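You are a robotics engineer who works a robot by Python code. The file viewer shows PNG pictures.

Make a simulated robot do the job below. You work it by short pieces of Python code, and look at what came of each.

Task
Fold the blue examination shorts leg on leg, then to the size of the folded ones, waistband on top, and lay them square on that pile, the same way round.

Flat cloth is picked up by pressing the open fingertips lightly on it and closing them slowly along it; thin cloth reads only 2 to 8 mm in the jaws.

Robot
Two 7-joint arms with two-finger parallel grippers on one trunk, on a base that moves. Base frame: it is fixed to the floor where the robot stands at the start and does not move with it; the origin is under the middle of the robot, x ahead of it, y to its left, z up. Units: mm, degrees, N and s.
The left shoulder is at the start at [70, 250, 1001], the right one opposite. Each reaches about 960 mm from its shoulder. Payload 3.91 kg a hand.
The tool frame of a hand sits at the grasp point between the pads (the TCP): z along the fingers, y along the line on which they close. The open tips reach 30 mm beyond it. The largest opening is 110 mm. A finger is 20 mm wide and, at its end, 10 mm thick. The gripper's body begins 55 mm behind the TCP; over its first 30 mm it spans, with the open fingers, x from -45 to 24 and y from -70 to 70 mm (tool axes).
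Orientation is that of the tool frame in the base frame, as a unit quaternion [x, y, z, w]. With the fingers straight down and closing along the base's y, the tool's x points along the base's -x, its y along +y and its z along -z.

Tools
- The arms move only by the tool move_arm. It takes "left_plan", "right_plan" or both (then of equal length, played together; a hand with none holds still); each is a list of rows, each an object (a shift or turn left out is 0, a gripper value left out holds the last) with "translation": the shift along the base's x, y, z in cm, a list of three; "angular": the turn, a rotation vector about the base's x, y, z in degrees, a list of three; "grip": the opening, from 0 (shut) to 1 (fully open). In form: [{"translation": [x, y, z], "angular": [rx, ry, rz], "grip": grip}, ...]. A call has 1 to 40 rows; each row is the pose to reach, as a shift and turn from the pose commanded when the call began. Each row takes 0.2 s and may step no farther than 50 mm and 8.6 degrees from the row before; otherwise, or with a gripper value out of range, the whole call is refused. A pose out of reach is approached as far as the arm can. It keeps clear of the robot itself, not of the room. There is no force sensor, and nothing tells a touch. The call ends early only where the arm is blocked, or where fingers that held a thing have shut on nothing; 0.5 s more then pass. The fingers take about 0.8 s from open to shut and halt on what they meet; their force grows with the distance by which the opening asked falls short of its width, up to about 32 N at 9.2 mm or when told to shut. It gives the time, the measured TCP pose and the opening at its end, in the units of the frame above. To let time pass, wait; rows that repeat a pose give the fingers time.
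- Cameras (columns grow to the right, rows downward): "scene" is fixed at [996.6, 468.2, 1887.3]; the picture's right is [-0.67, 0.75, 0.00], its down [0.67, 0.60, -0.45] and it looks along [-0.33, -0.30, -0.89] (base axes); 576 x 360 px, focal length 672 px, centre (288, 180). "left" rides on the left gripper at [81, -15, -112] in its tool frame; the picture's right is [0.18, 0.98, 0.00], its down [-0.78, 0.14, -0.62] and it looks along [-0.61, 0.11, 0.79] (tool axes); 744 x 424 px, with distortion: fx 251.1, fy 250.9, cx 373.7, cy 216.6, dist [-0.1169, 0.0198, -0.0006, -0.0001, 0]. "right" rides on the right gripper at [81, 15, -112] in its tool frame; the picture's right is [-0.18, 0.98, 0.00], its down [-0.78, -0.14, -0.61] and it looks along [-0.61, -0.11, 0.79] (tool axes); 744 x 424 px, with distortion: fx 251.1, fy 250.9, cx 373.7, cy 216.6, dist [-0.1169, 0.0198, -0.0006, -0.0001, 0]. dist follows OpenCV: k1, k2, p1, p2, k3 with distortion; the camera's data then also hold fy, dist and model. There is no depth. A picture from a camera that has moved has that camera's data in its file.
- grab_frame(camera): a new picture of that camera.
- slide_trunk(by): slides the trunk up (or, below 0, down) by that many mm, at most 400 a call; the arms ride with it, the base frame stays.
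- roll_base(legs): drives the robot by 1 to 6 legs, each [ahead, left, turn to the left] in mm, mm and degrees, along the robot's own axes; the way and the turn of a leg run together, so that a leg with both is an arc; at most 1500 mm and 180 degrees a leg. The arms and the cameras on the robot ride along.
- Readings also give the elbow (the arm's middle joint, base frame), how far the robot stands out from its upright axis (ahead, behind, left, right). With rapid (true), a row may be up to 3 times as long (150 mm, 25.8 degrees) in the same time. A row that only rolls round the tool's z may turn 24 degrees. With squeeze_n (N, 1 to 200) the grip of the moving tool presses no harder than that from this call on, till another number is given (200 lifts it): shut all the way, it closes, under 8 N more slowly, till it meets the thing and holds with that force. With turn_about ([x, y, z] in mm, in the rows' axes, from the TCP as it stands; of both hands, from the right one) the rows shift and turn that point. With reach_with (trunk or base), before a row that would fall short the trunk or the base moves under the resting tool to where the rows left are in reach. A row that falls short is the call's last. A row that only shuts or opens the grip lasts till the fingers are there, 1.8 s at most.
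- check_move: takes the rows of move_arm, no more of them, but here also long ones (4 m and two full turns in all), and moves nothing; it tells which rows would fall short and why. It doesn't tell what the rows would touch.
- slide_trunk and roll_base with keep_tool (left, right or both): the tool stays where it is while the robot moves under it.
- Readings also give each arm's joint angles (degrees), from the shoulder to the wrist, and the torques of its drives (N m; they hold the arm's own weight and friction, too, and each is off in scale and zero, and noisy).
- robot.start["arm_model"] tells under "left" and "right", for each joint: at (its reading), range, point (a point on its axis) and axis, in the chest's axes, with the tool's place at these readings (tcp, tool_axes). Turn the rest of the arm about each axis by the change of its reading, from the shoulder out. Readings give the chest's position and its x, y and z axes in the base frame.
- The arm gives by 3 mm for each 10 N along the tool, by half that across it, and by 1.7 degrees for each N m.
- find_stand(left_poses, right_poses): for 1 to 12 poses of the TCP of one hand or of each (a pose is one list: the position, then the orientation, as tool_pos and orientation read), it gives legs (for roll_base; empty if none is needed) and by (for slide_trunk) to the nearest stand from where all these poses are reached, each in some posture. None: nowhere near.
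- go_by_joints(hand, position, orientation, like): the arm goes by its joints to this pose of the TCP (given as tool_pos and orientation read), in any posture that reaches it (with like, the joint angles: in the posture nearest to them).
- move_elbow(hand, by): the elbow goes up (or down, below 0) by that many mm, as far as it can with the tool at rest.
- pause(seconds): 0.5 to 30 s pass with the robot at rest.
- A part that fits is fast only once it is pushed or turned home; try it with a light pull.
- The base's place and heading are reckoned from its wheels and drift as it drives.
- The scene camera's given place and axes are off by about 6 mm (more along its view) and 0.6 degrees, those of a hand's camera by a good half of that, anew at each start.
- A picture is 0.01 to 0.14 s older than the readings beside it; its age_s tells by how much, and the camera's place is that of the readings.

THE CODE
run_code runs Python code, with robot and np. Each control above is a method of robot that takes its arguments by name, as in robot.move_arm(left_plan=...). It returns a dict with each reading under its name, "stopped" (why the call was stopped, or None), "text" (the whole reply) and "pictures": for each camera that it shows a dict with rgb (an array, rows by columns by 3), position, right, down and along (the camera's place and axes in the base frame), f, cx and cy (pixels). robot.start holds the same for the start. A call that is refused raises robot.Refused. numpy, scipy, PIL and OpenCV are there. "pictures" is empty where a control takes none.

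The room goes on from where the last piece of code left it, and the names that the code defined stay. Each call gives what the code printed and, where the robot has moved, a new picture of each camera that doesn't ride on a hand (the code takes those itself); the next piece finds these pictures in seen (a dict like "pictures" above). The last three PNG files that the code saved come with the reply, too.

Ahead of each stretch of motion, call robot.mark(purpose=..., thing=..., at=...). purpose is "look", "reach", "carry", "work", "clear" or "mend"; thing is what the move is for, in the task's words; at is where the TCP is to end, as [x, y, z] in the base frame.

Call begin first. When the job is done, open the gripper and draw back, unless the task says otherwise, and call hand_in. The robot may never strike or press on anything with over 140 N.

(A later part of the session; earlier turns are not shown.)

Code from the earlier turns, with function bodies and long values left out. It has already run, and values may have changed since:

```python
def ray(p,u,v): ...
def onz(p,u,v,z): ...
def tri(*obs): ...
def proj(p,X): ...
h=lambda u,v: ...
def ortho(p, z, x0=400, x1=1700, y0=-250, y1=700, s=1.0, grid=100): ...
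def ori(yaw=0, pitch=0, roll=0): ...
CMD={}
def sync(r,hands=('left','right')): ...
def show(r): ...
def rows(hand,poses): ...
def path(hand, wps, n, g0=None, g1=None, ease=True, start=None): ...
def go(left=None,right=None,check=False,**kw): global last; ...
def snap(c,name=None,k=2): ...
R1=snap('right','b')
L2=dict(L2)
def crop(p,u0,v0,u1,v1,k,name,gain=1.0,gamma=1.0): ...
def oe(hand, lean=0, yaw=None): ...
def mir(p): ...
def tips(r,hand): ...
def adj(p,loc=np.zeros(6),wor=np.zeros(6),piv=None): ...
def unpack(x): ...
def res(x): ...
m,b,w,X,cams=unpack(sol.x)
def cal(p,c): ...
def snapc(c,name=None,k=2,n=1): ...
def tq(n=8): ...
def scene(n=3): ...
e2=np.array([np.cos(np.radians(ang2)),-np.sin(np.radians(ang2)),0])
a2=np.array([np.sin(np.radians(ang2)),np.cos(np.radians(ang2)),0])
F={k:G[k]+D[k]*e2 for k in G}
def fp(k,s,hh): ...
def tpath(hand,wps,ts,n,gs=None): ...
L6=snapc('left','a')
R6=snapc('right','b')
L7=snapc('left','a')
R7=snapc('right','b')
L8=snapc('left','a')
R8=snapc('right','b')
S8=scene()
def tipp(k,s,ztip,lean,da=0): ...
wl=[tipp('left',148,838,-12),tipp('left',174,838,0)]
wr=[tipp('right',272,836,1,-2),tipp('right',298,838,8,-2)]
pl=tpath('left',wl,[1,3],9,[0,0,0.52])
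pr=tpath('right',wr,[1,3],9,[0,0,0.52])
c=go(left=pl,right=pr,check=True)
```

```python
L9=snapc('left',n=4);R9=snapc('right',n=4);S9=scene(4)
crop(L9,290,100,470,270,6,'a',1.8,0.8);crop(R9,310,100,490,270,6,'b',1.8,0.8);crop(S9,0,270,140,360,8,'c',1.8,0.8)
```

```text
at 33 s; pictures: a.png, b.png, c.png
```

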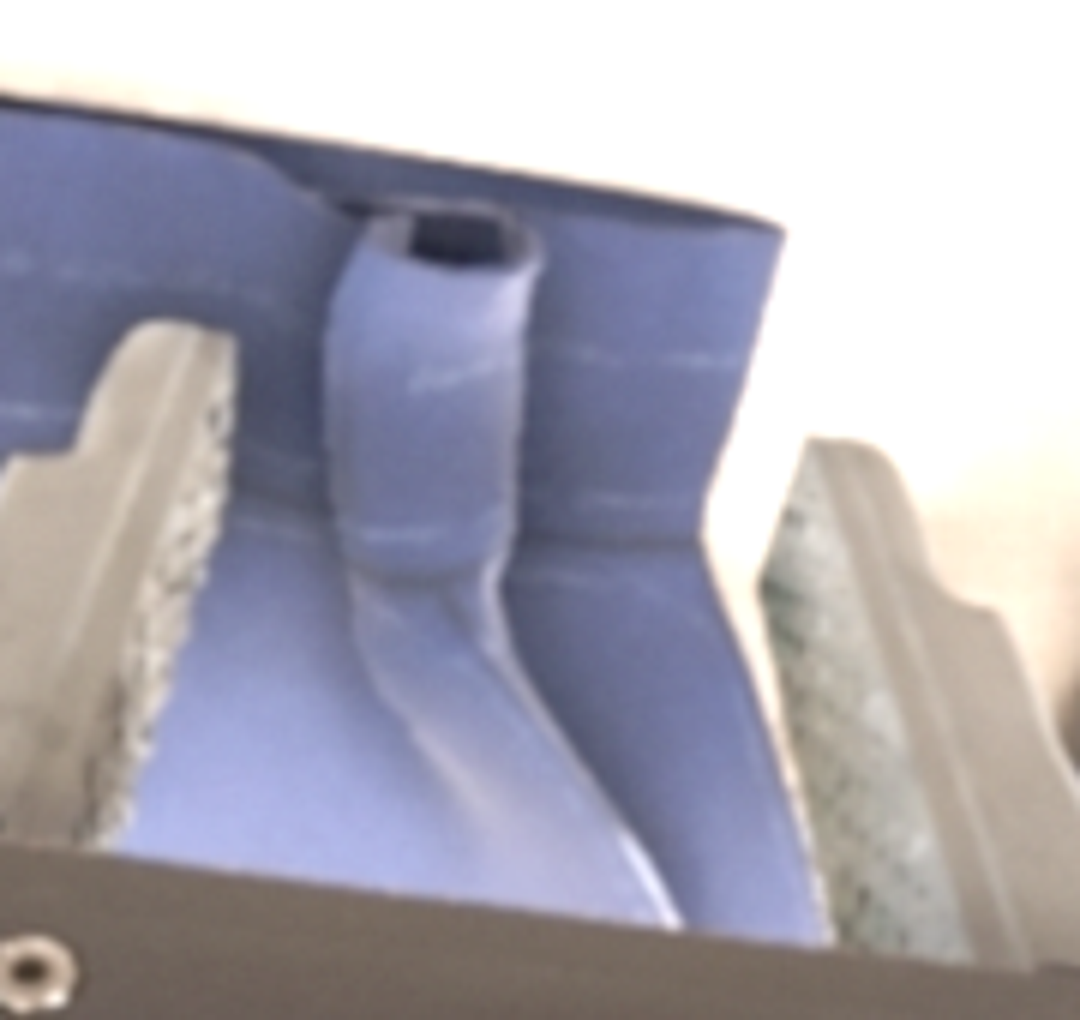

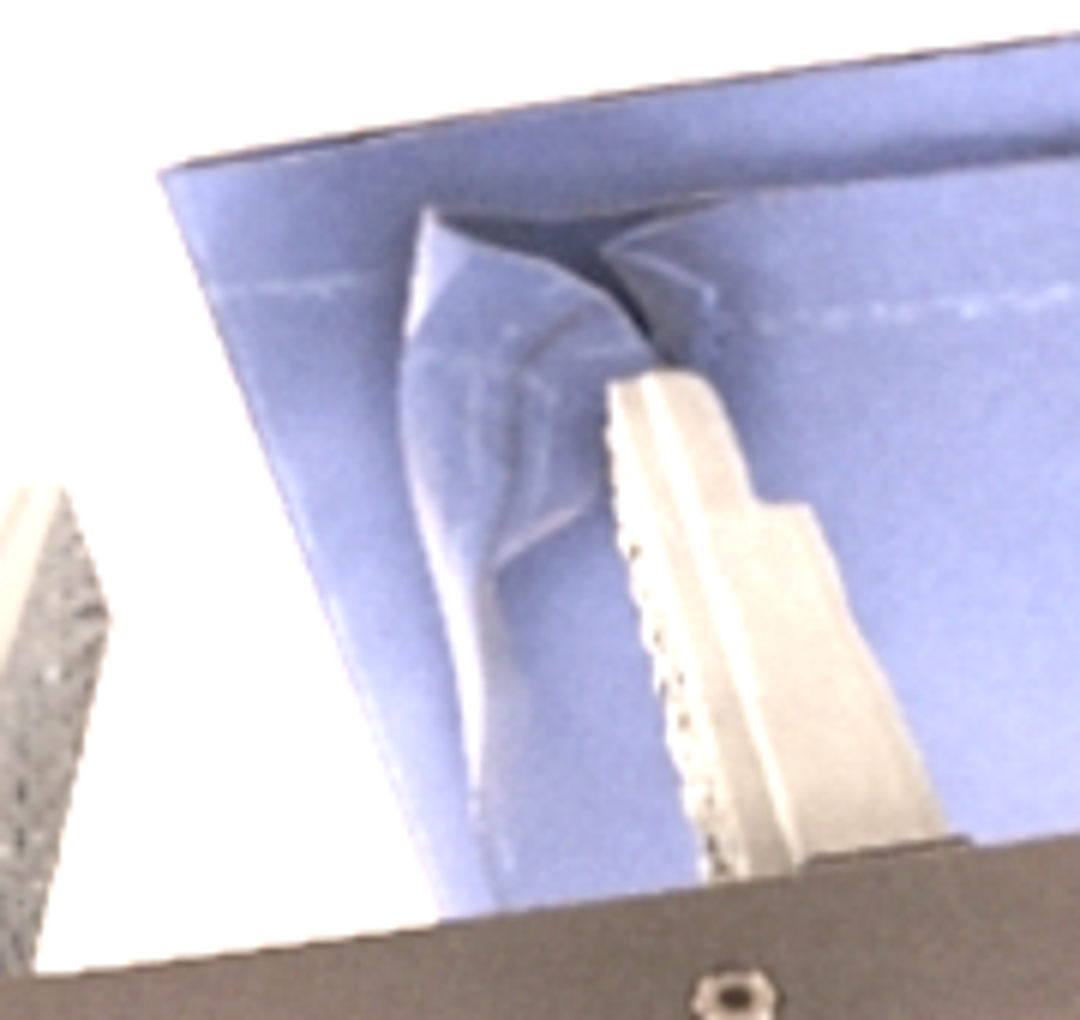

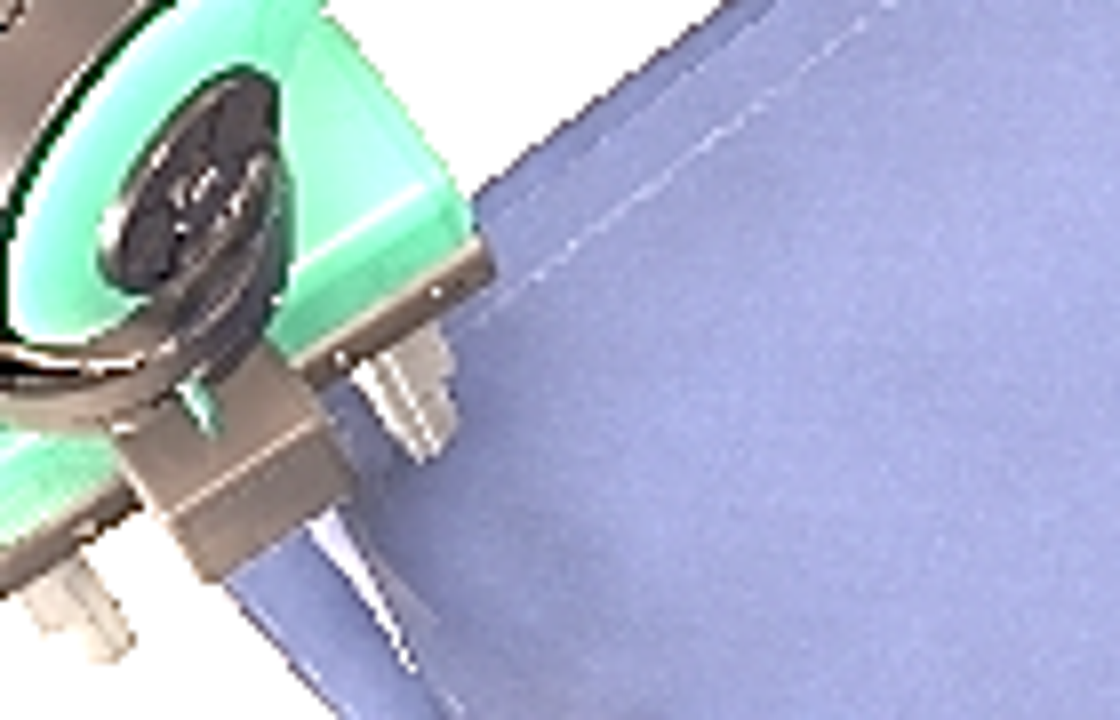

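```python
def nearp(k,s,z,lean,o,da=0):
    # pose that puts the near finger's outer tip corner at s along e2, height z
    q=oe(k,lean);t=F[k]+s*e2+da*a2;t[2]=z
    sg=-1 if q.apply([0,1,0])@e2>0 else 1
    return (t-q.apply([0,sg*(o/2+9),30]),q)
for k in ('left','right'):
    p,q=CMD[k];sg=-1 if q.apply([0,1,0])@e2>0 else 1
    t=p+q.apply([0,sg*(28.5+9),30]);print(k,(t-F[k])@e2,t)
wl=[nearp('left',142,831,18,57,3),nearp('left',165,830,28,57,3),nearp('left',205,830,30,57,3),nearp('left',212,850,30,57,3)]
wr=[nearp('right',265,830,16,57,-4),nearp('right',285,829,22,57,-4),nearp('right',322,829,26,57,-4),nearp('right',328,849,28,57,-4)]
pl=tpath('left',wl,[1.5,3,5,6],14);pr=tpath('right',wr,[1.5,3,5,6],14)
for k,pp in(('left',pl),('right',pr)):
    print([ (q[0]+q[1].apply([0,(1 if k=='left' else -1)*28.5,30]))[[0,2]].round().tolist() for q in pp])
c=go(left=pl,right=pr,check=True)
if 'every row' in c['text']:
    r=go(left=pl,right=pr)
L10=snapc('left','a');R10=snapc('right','b')
```

```text
left 136.50965215039872 [950.68896885 441.439757   838.        ]
right 260.87450563852514 [1030.88640628   14.69717779  832.78100871]
[[1015.0, 840.0], [1015.0, 843.0], [1016.0, 846.0], [1018.0, 851.0], [1021.0, 854.0], [1028.0, 858.0], [1037.0, 861.0], [1047.0, 862.0], [1059.0, 862.0], [1070.0, 862.0], [1076.0, 863.0], [1079.0, 868.0], [1082.0, 876.0], [1083.0, 883.0]]
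[[1096.0, 843.0], [1096.0, 844.0], [1097.0, 846.0], [1097.0, 848.0], [1100.0, 850.0], [1107.0, 852.0], [1115.0, 854.0], [1125.0, 855.0], [1136.0, 856.0], [1145.0, 857.0], [1150.0, 858.0], [1153.0, 864.0], [1155.0, 873.0], [1155.0, 880.0]]
every row is in reach
left [1042.9, 433.5, 894.5] [0.724, 0.639, 0.171, 0.194] open 56.9 q [107.9, 27.3, -115.5, 64.2, 97.1, -55.2, -59.9] elb [619.8, 622.8, 1105.9]
right [1116.0, 2.3, 893.4] [-0.642, 0.728, -0.181, 0.159] open 57.3 q [98.4, 9.7, -104.4, 30.3, 91.7, -65.8, -60.2] elb [667.0, -93.2, 1055.9]
base [204.2, 202.4, 0.0] chest [208.2, 204.7, 1001.8] stopped None t 37.3
at 37 s; pictures: scene, a.png, b.png
```

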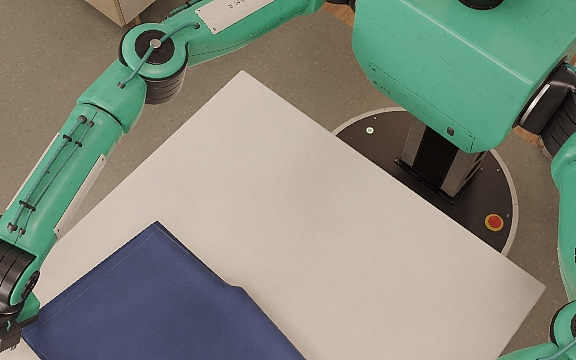

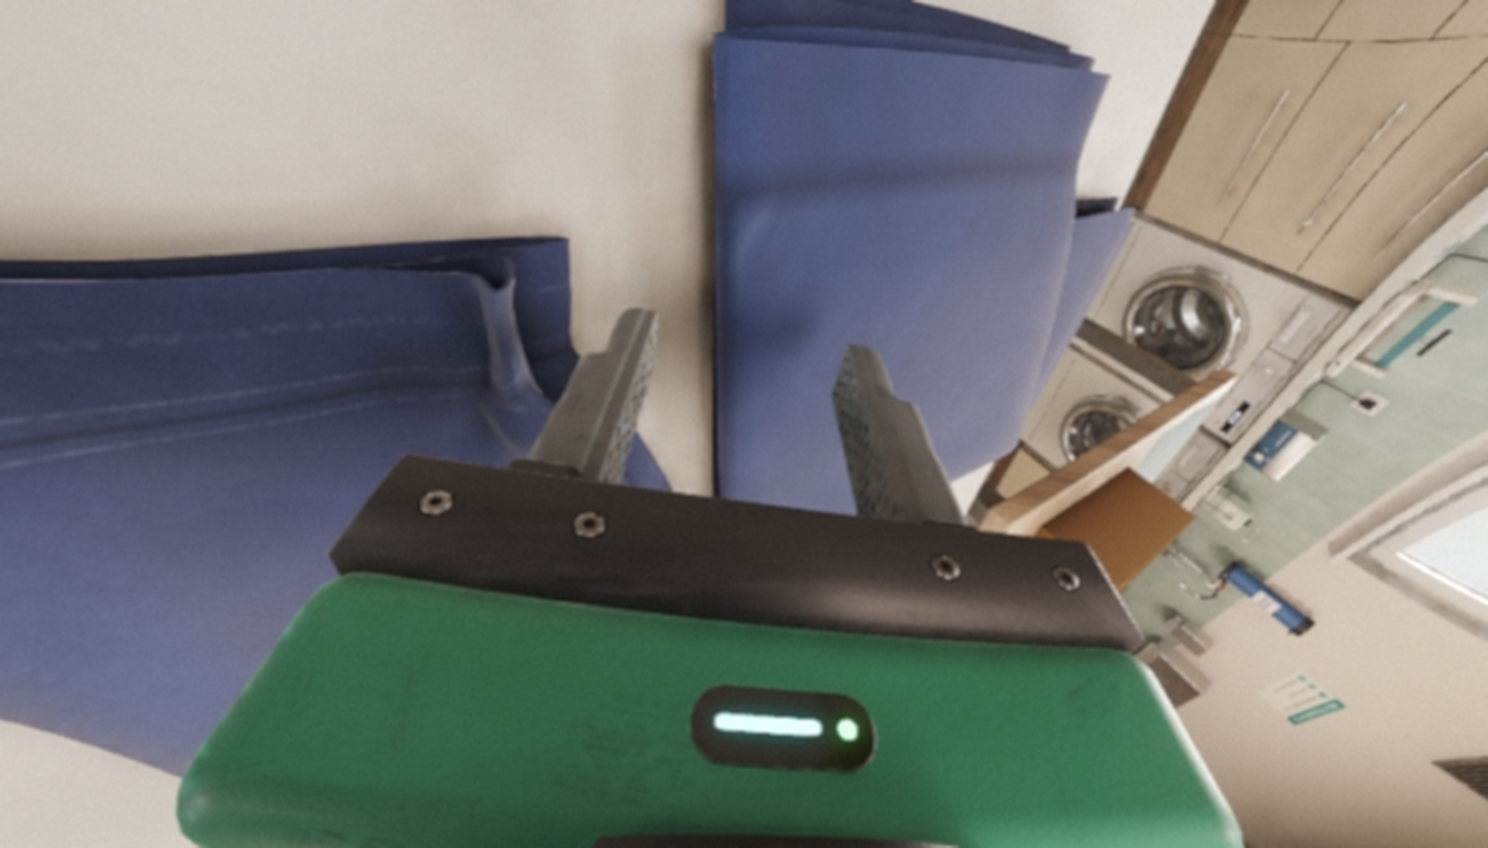

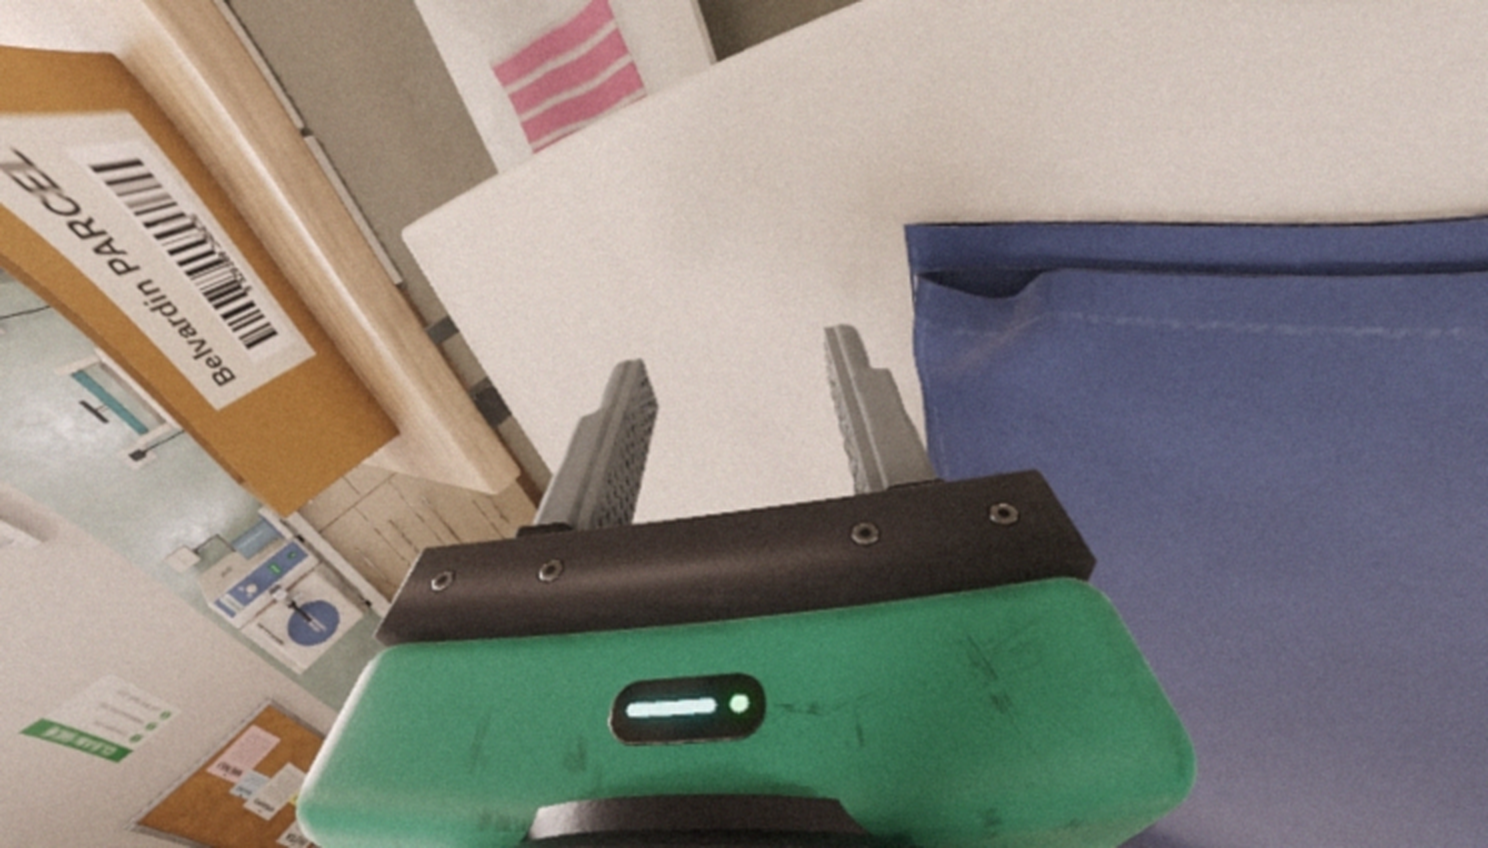

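```python
L10=snapc('left',n=4);R10=snapc('right',n=4)
crop(L10,170,100,350,260,6,'a',1.8,0.8)
ortho(L10,826,x0=760,x1=1160,y0=200,y1=600,s=2.5,grid=20).save('b.png')
ortho(R10,824,x0=740,x1=1140,y0=-100,y1=300,s=2.5,grid=20).save('c.png')
```

```text
at 37 s; pictures: a.png, b.png, c.png
```

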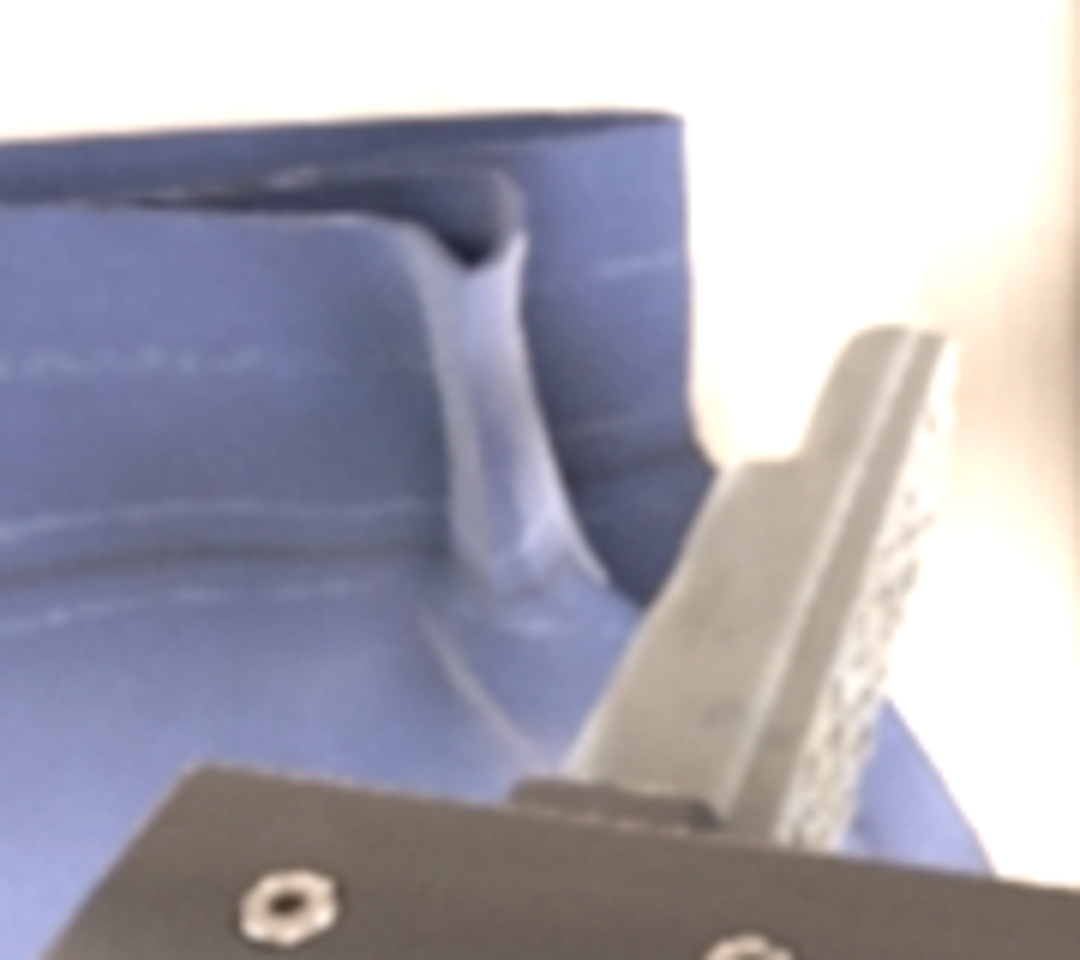

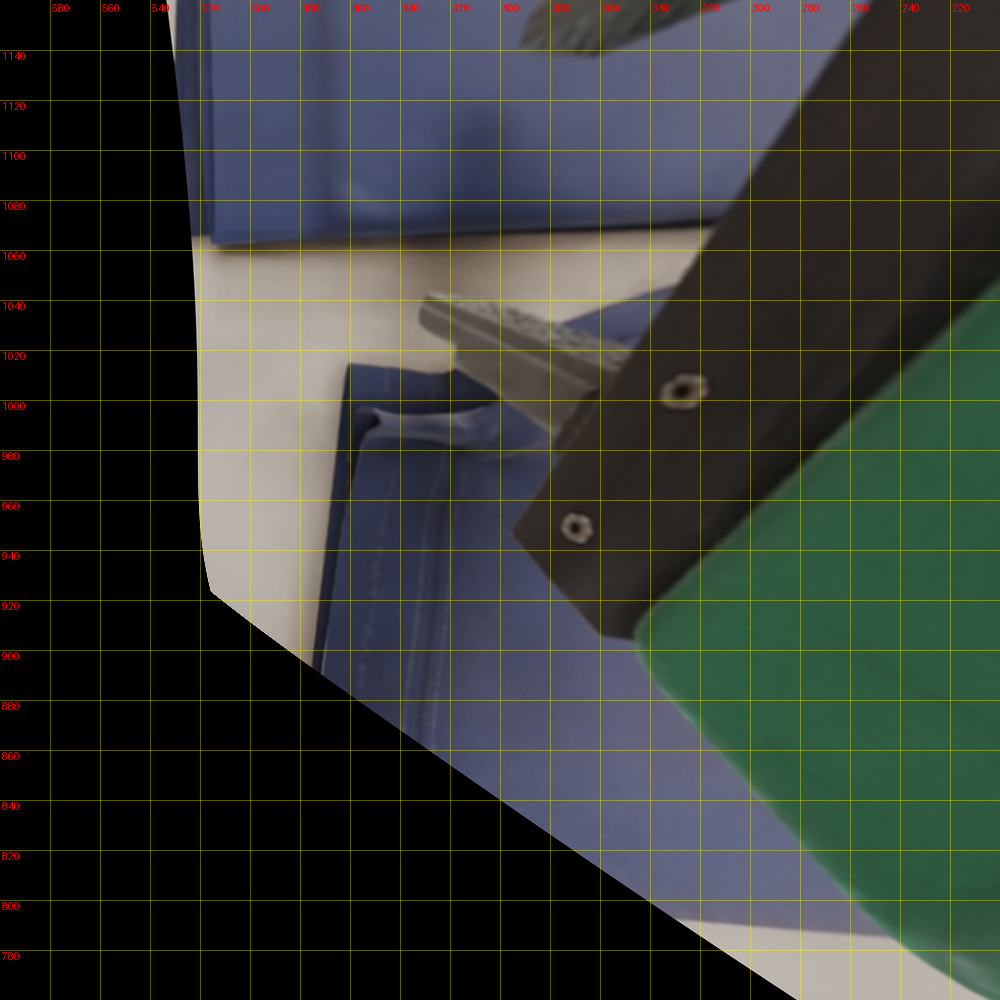

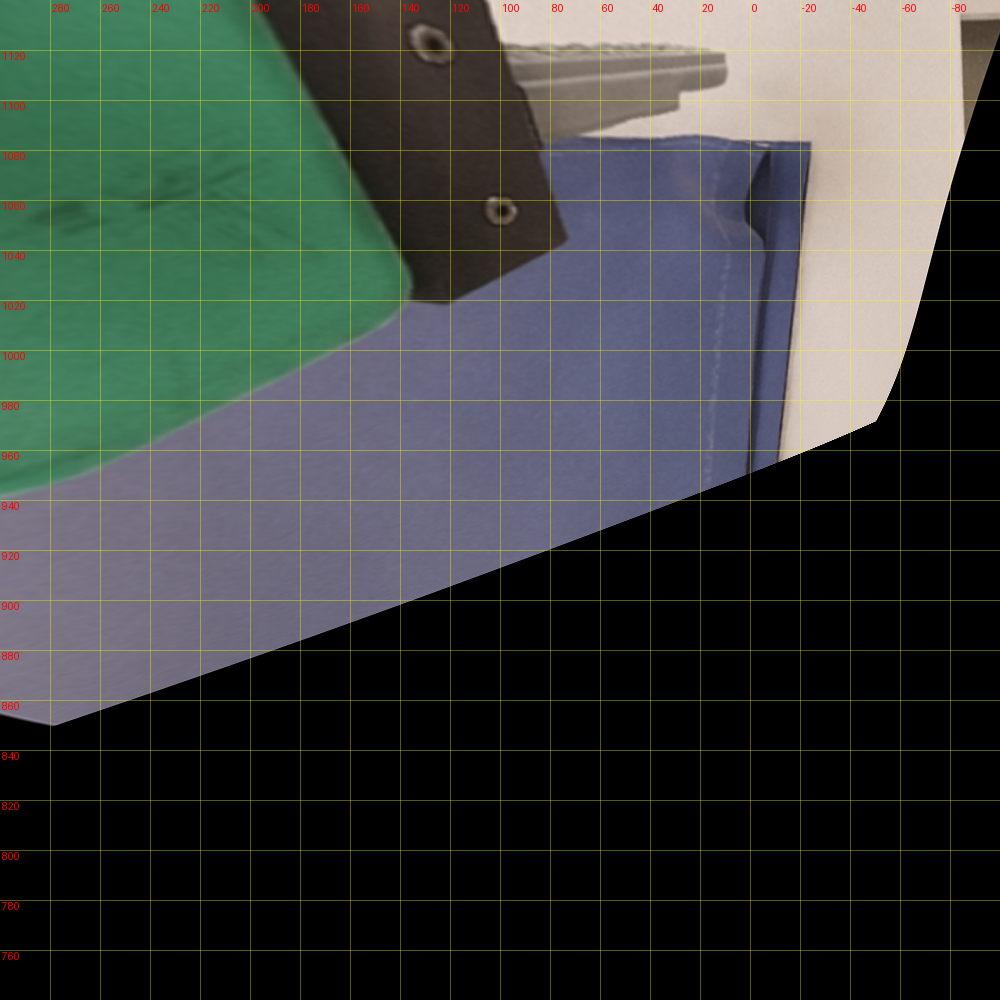

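```python
print('pink a',tri((R6,*h(218,124)),(R8,*h(257,68)),(R9,*h(363,50)),(R7,*h(236,116))))
print('pink b',tri((R6,*h(118,185)),(R8,*h(120,162)),(R9,*h(246,137)),(R10,*h(495,67))))
print('top corner',tri((R6,*h(212,472)),(R8,*h(281,632)),(R10,*h(522,478)),(R7,*h(239,467))))
print('top corner L',tri((L2,*h(505,291)),(L7,*h(1283,601)),(L6,*h(1310,603)),(R6,*h(212,472))))
print('table FR',tri((R6,*h(72,319)),(R9,*h(134,337)),(R10,*h(402,233)),(L2,*h(352,253))))
print('box',tri((L2,*h(298,316)),(L2,*h(298,316)),(R10,*h(112,55))))
for z,n,p in((100,'a',R6),(100,'b',R1),(900,'c',L2)):
    ortho(p,z,x0=600,x1=2400,y0=-1400,y1=400,s=0.55,grid=100).save(n+'.png')
```

```text
pink a (array([1613.7, -288.6,  253.6]), [np.float64(1.6), np.float64(2.4), np.float64(3.9), np.float64(3.6)])
pink b (array([2036.5, -310.8,  150. ]), [np.float64(6.7), np.float64(1.1), np.float64(1.7), np.float64(5.5)])
top corner (array([1405. ,  118.8,  835.7]), [np.float64(2.1), np.float64(2.4), np.float64(3.2), np.float64(2.0)])
top corner L (array([1415.5,  122.2,  829.7]), [np.float64(10.4), np.float64(4.6), np.float64(3.6), np.float64(3.0)])
table FR (array([1378.4,  -73.9,  819.3]), [np.float64(2.1), np.float64(0.4), np.float64(2.4), np.float64(4.0)])
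box (array([1504.9, -221.1,  855.6]), [np.float64(1.7), np.float64(1.7), np.float64(3.4)])
at 37 s; pictures: a.png, b.png, c.png
```

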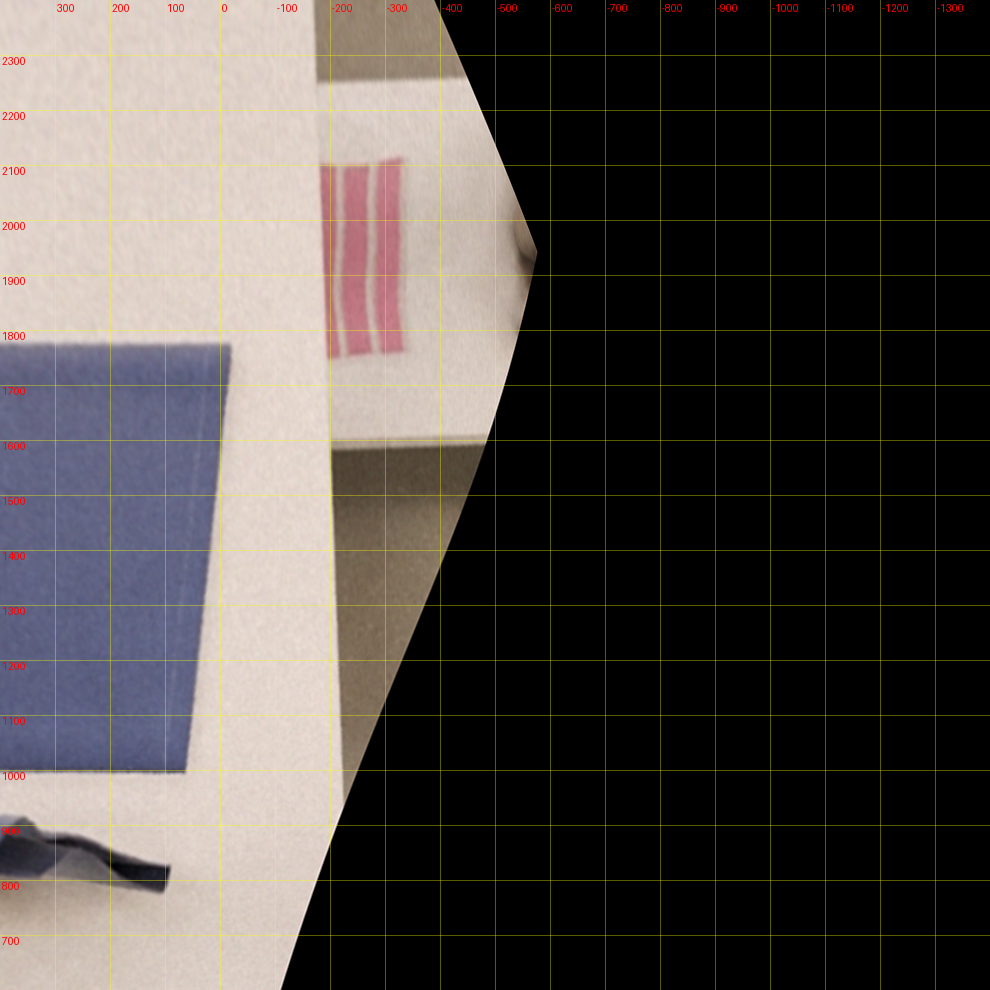

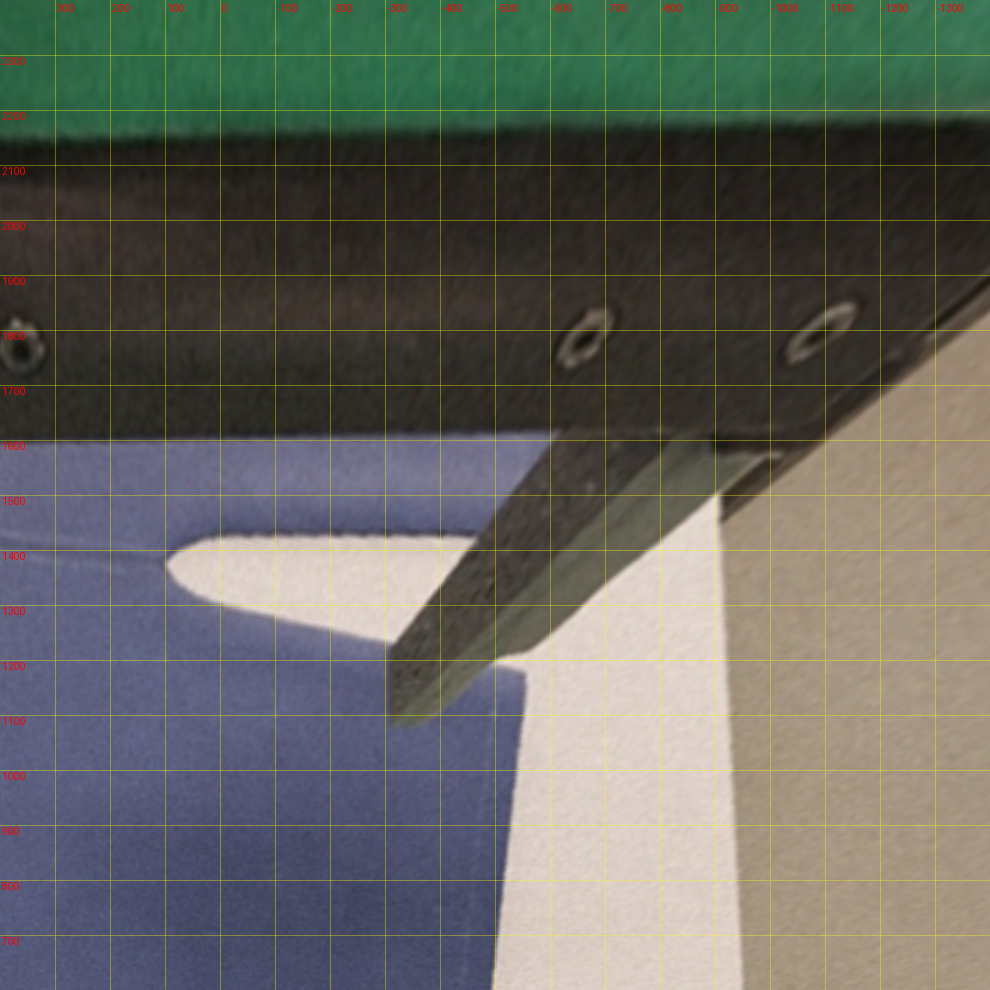

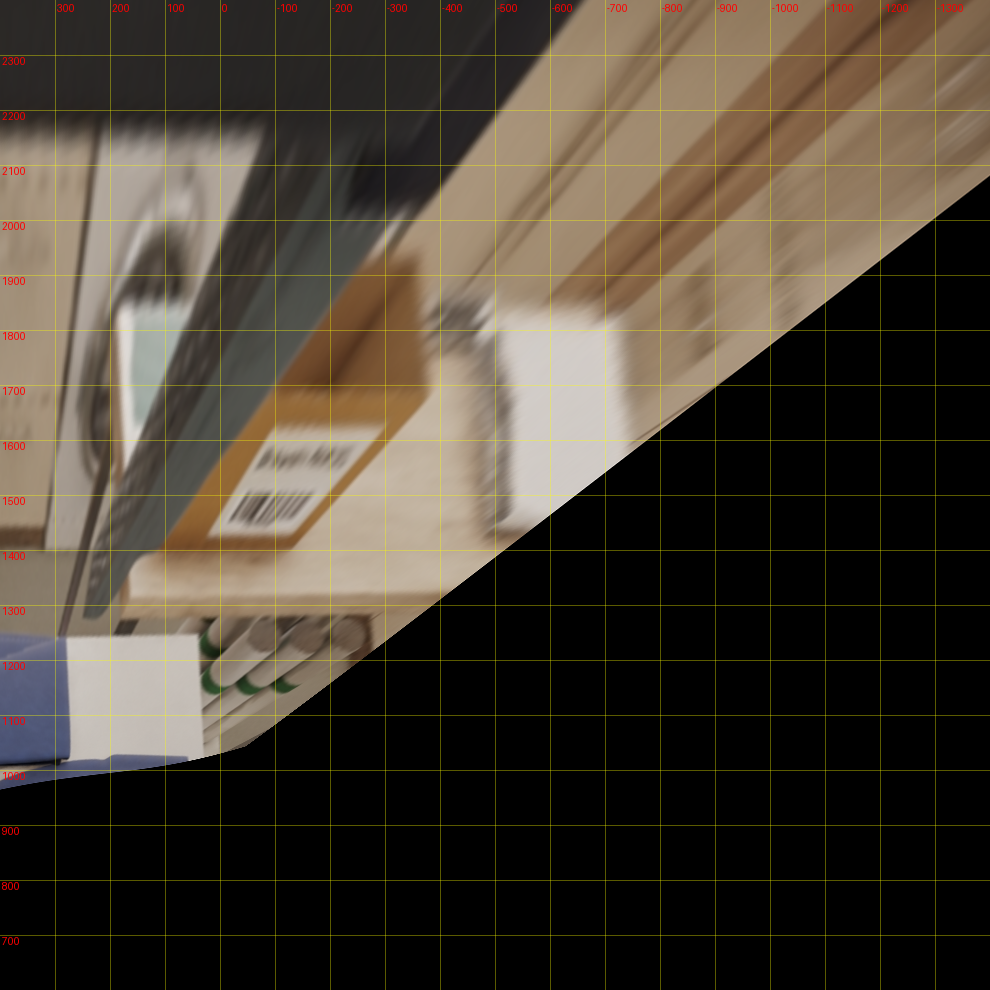

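```python
L2c=cams['L2'];L3c=cams['L3'];R3c=cams['R3']
def T(*o): return tri(*[(p,*h(u,v)) for p,u,v in o])
print('A',T((L6,1308,192),(L7,1247,171),(L8,1213,148),(L9,1048,99),(L10,715,36)))
print('A low',T((L6,1321,165),(L7,1259,142),(L8,1256,90),(L9,1077,43)))
print('B',T((L2c,836,268),(L10,1110,75)))
print('C',T((L2c,540,68),(L3c,1294,650),(L6,1117,532),(L7,1069,528),(R3c,192,730)))
print('D',T((L2c,594,282),(L6,1370,527),(L7,1335,525),(L10,1017,450),(R6,333,540)))
print('E',T((L2c,756,309),(L10,1135,208)))
print('carton top',T((L2c,275,378),(L10,1193,517)),T((L6,1362,651),(L7,1333,652),(R10,399,434)),T((R10,290,515),(L10,1137,467)))
for z in (950,1000): print(z,onz(L2c,*h(275,378),z))
ortho(L7,847,x0=1000,x1=1400,y0=200,y1=600,s=2.5,grid=20).save('a.png')
ortho(L10,847,x0=1000,x1=1400,y0=200,y1=600,s=2.5,grid=20).save('b.png')
ortho(L2c,847,x0=1000,x1=1400,y0=200,y1=600,s=2.5,grid=20).save('c.png')
```

```text
A (array([1058.9,  515.5,  835. ]), [np.float64(1.1), np.float64(1.4), np.float64(0.5), np.float64(0.9), np.float64(0.8)])
A low (array([1068.1,  529.1,  824.3]), [np.float64(0.4), np.float64(1.0), np.float64(0.3), np.float64(0.7)])
B (array([1234.1,  517.1,  847.3]), [np.float64(2.6), np.float64(2.6)])
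C (array([1072.8,  251.8,  845.3]), [np.float64(2.1), np.float64(2.3), np.float64(3.0), np.float64(2.1), np.float64(1.2)])
D (array([1339.7,  259.7,  844.5]), [np.float64(4.3), np.float64(4.2), np.float64(3.2), np.float64(3.9), np.float64(3.5)])
E (array([1350.3,  451.7,  835.8]), [np.float64(1.6), np.float64(1.6)])
carton top (array([ 944.7,  424.6, 1070.4]), [np.float64(135.0), np.float64(135.0)]) (array([1512.4,   65.3,  862.7]), [np.float64(1.7), np.float64(3.3), np.float64(3.9)]) (array([1667.4,  114.4,  914.5]), [np.float64(38.5), np.float64(38.5)])
950 [1552.97885996 -251.04497649  950.        ]
1000 [1395.05568107 -110.3777963  1000.        ]
at 37 s; pictures: a.png, b.png, c.png
```

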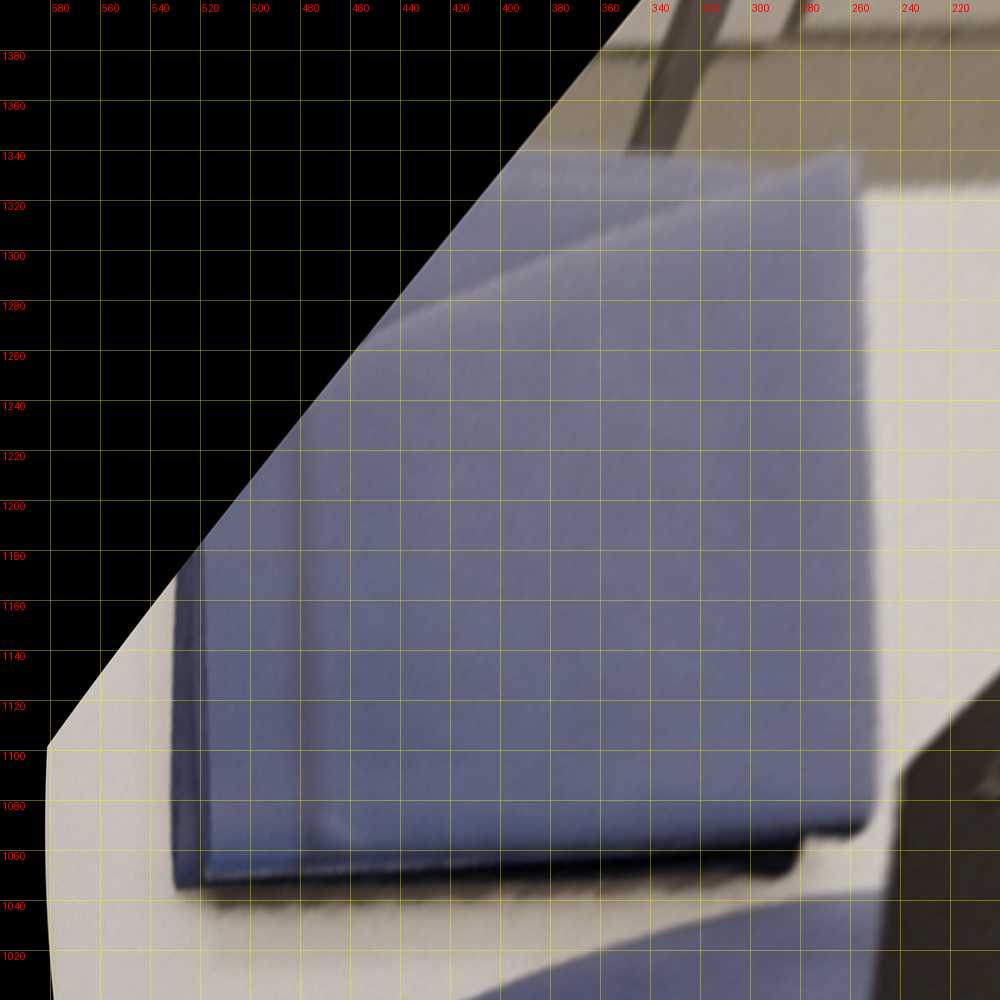

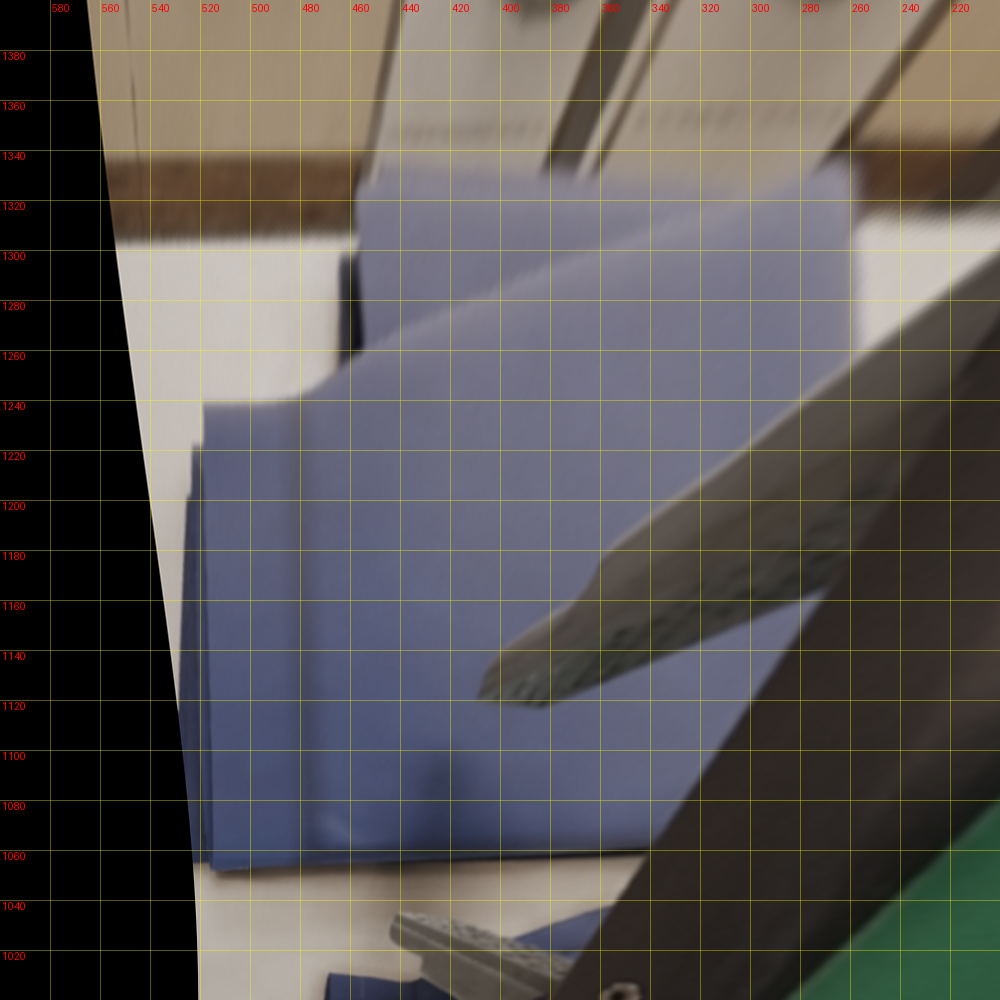

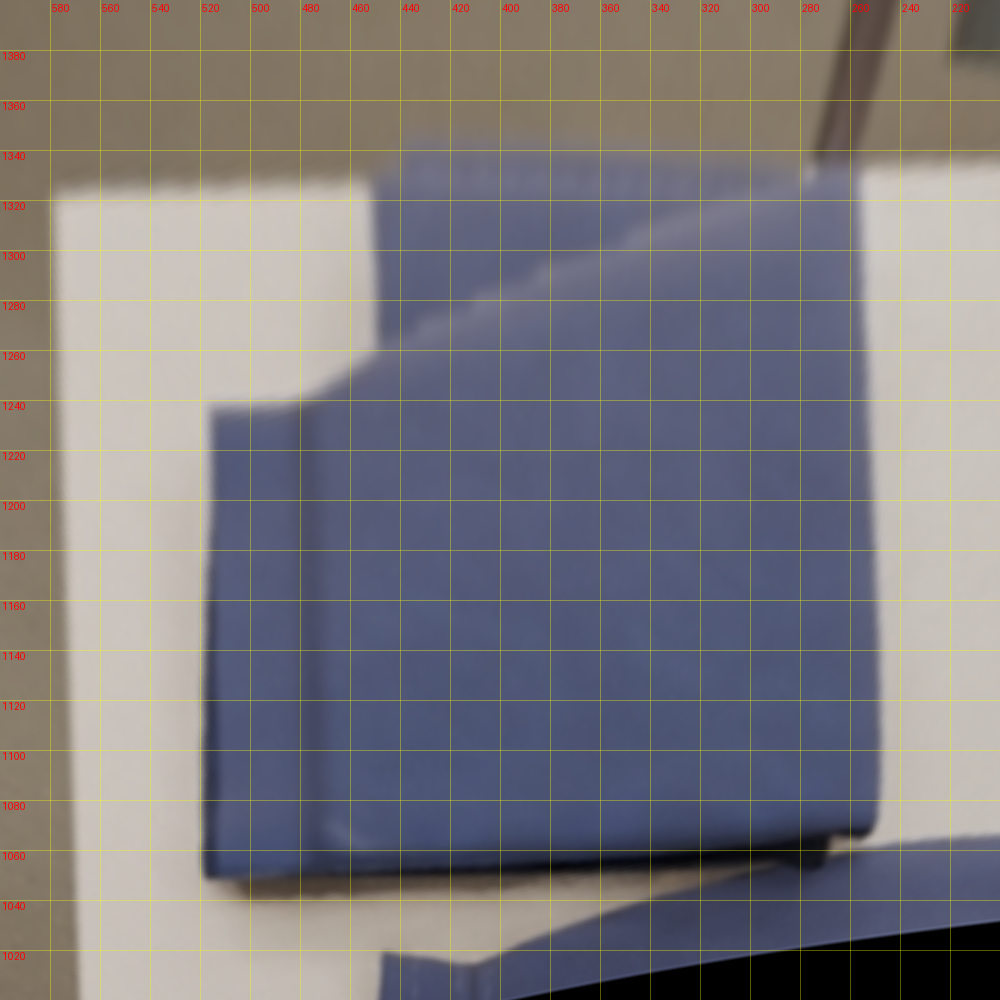

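```python
robot.mark(purpose='clear',thing='shorts folded leg on leg',at=[757,170,1000])
r=robot.slide_trunk(by=130);show(r);sync(r);last=r
pl=path('left',[([780,440,1000],ori(-98))],11,0.52,0.72);pr=path('right',[([750,190,1000],ori(82))],11,0.52,0.72)
c=go(left=pl,right=pr,check=True)
if 'every row' in c['text']:
    r=go(left=pl,right=pr)
L11=snapc('left','a');R11=snapc('right','b');print(r['stands out'])
```

```text
left [1043.9, 434.0, 1023.2] [0.725, 0.639, 0.171, 0.194] open 56.9 q [108.1, 27.2, -116.0, 64.2, 97.4, -54.9, -60.0] elb [620.1, 622.0, 1236.9]
right [1117.6, 2.3, 1021.4] [-0.641, 0.728, -0.182, 0.158] open 57.3 q [98.8, 9.5, -106.4, 29.9, 93.6, -65.2, -60.4] elb [666.9, -91.0, 1187.0]
base [204.2, 202.4, 0.0] chest [209.2, 204.7, 1131.9] stopped None t 39.4
every row is in reach
left [779.1, 439.8, 1001.4] [0.756, 0.655, 0.001, 0.001] open 78.0 q [119.8, 43.1, -120.5, 104.1, 108.6, -76.4, -45.2] elb [540.2, 716.1, 1274.0]
right [749.3, 189.9, 1001.2] [-0.656, 0.755, -0.001, 0.002] open 78.8 q [110.0, 19.5, -105.2, 99.4, 107.0, -79.0, -6.0] elb [636.2, -160.1, 1257.0]
base [204.2, 202.4, 0.0] chest [207.4, 205.1, 1131.0] stopped None t 42.8
[640.0, 290.0, 600.0, 440.0]
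at 43 s; pictures: scene, a.png, b.png
```

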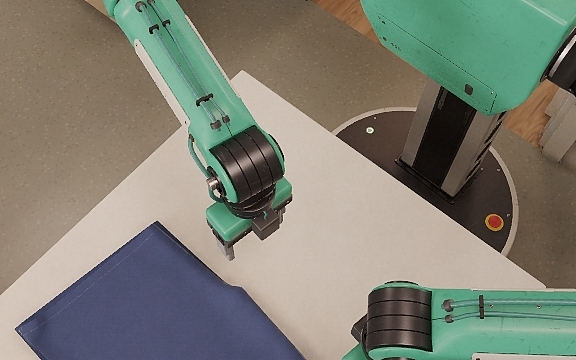

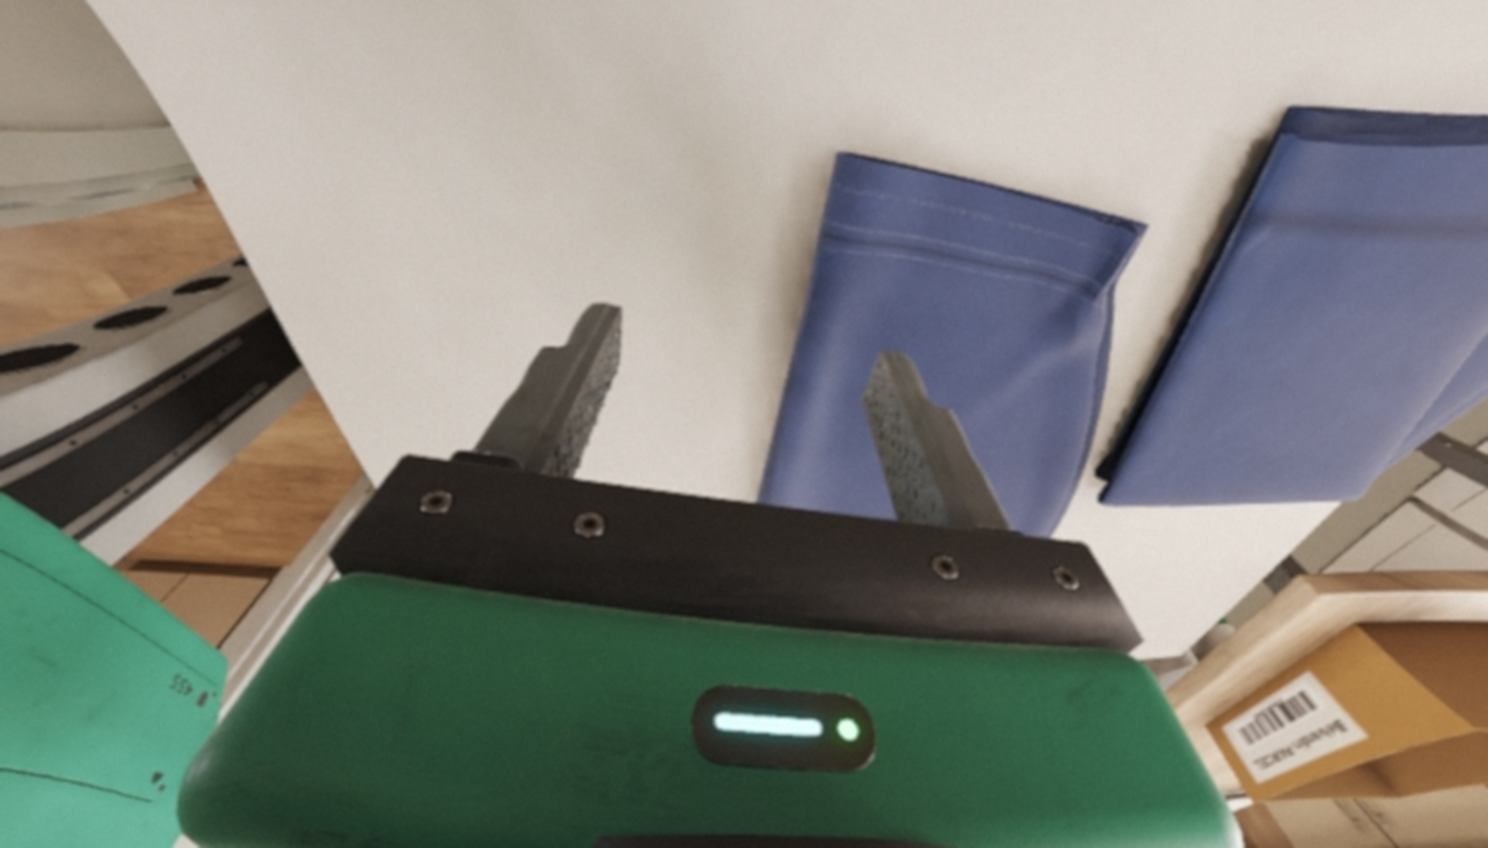

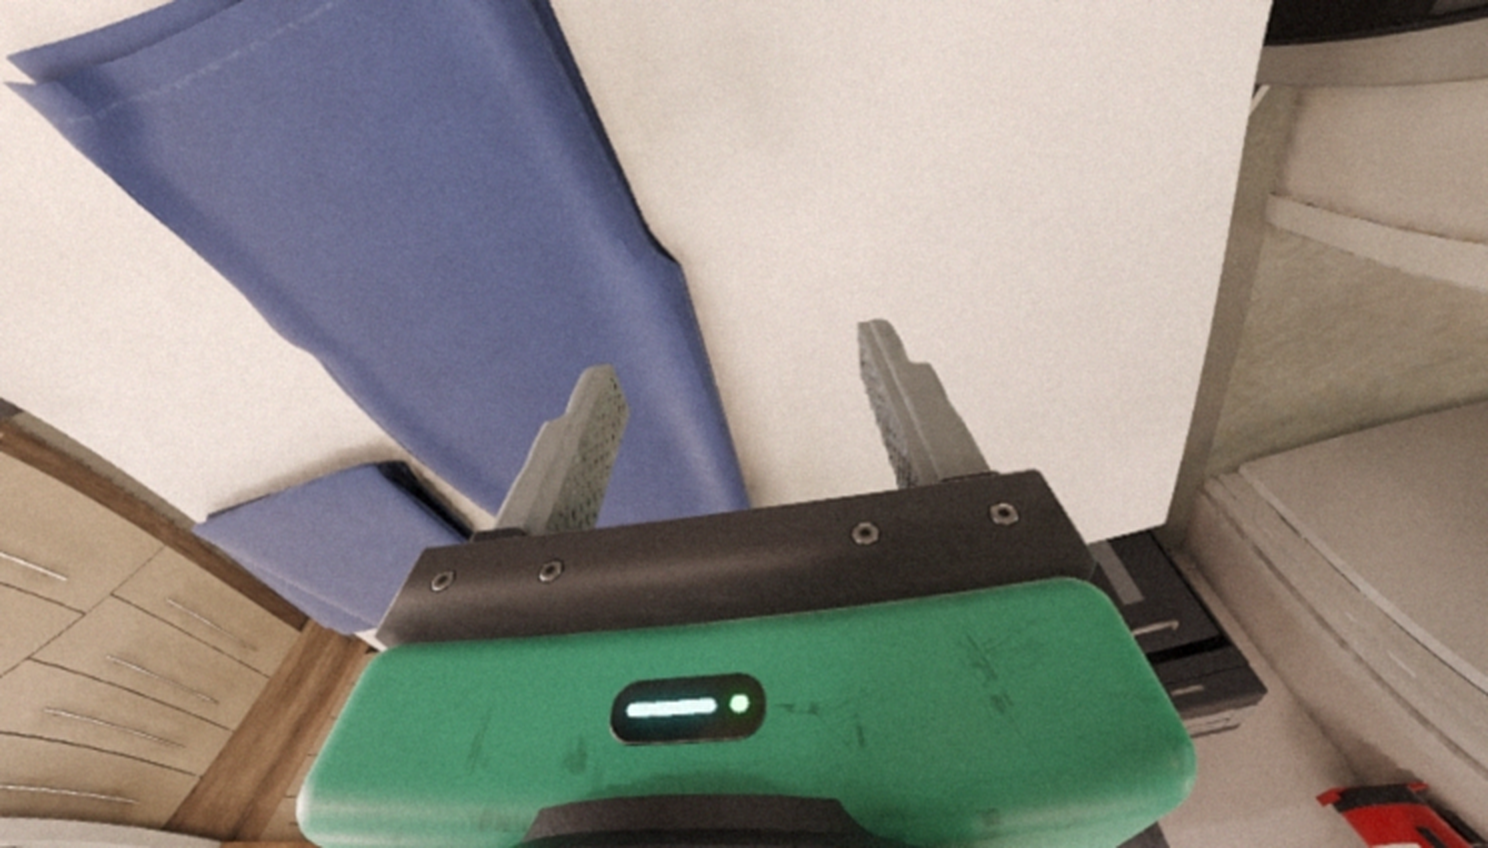

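```python
robot.mark(purpose='reach',thing='shorts at the line of the second fold',at=[1040,170,1000])
r=robot.roll_base(legs=[[-90,-314,0],[0,-576,92],[62,-570,0]]);show(r);sync(r);last=r
L12=snapc('left','a',n=3);R12=snapc('right','b',n=3)
```

```text
left [781.4, 188.5, 1001.6] [0.046, 0.999, 0.002, 0.0] open 78.0 q [119.8, 43.1, -120.5, 104.1, 108.6, -76.4, -45.2] elb [517.9, -64.0, 1274.0]
right [1032.0, 171.4, 1001.6] [0.999, -0.045, -0.001, -0.003] open 78.8 q [110.0, 19.5, -105.2, 99.4, 107.0, -79.0, -6.0] elb [1387.0, 76.0, 1257.2]
base [1044.9, -374.8, 93.2] chest [1044.9, -370.6, 1130.6] stopped stopped in leg 3: the robot was blocked (the scanner: something stands in the base's way); the commanded pose is now the measured one t 56.3
at 56 s; pictures: scene, a.png, b.png
```

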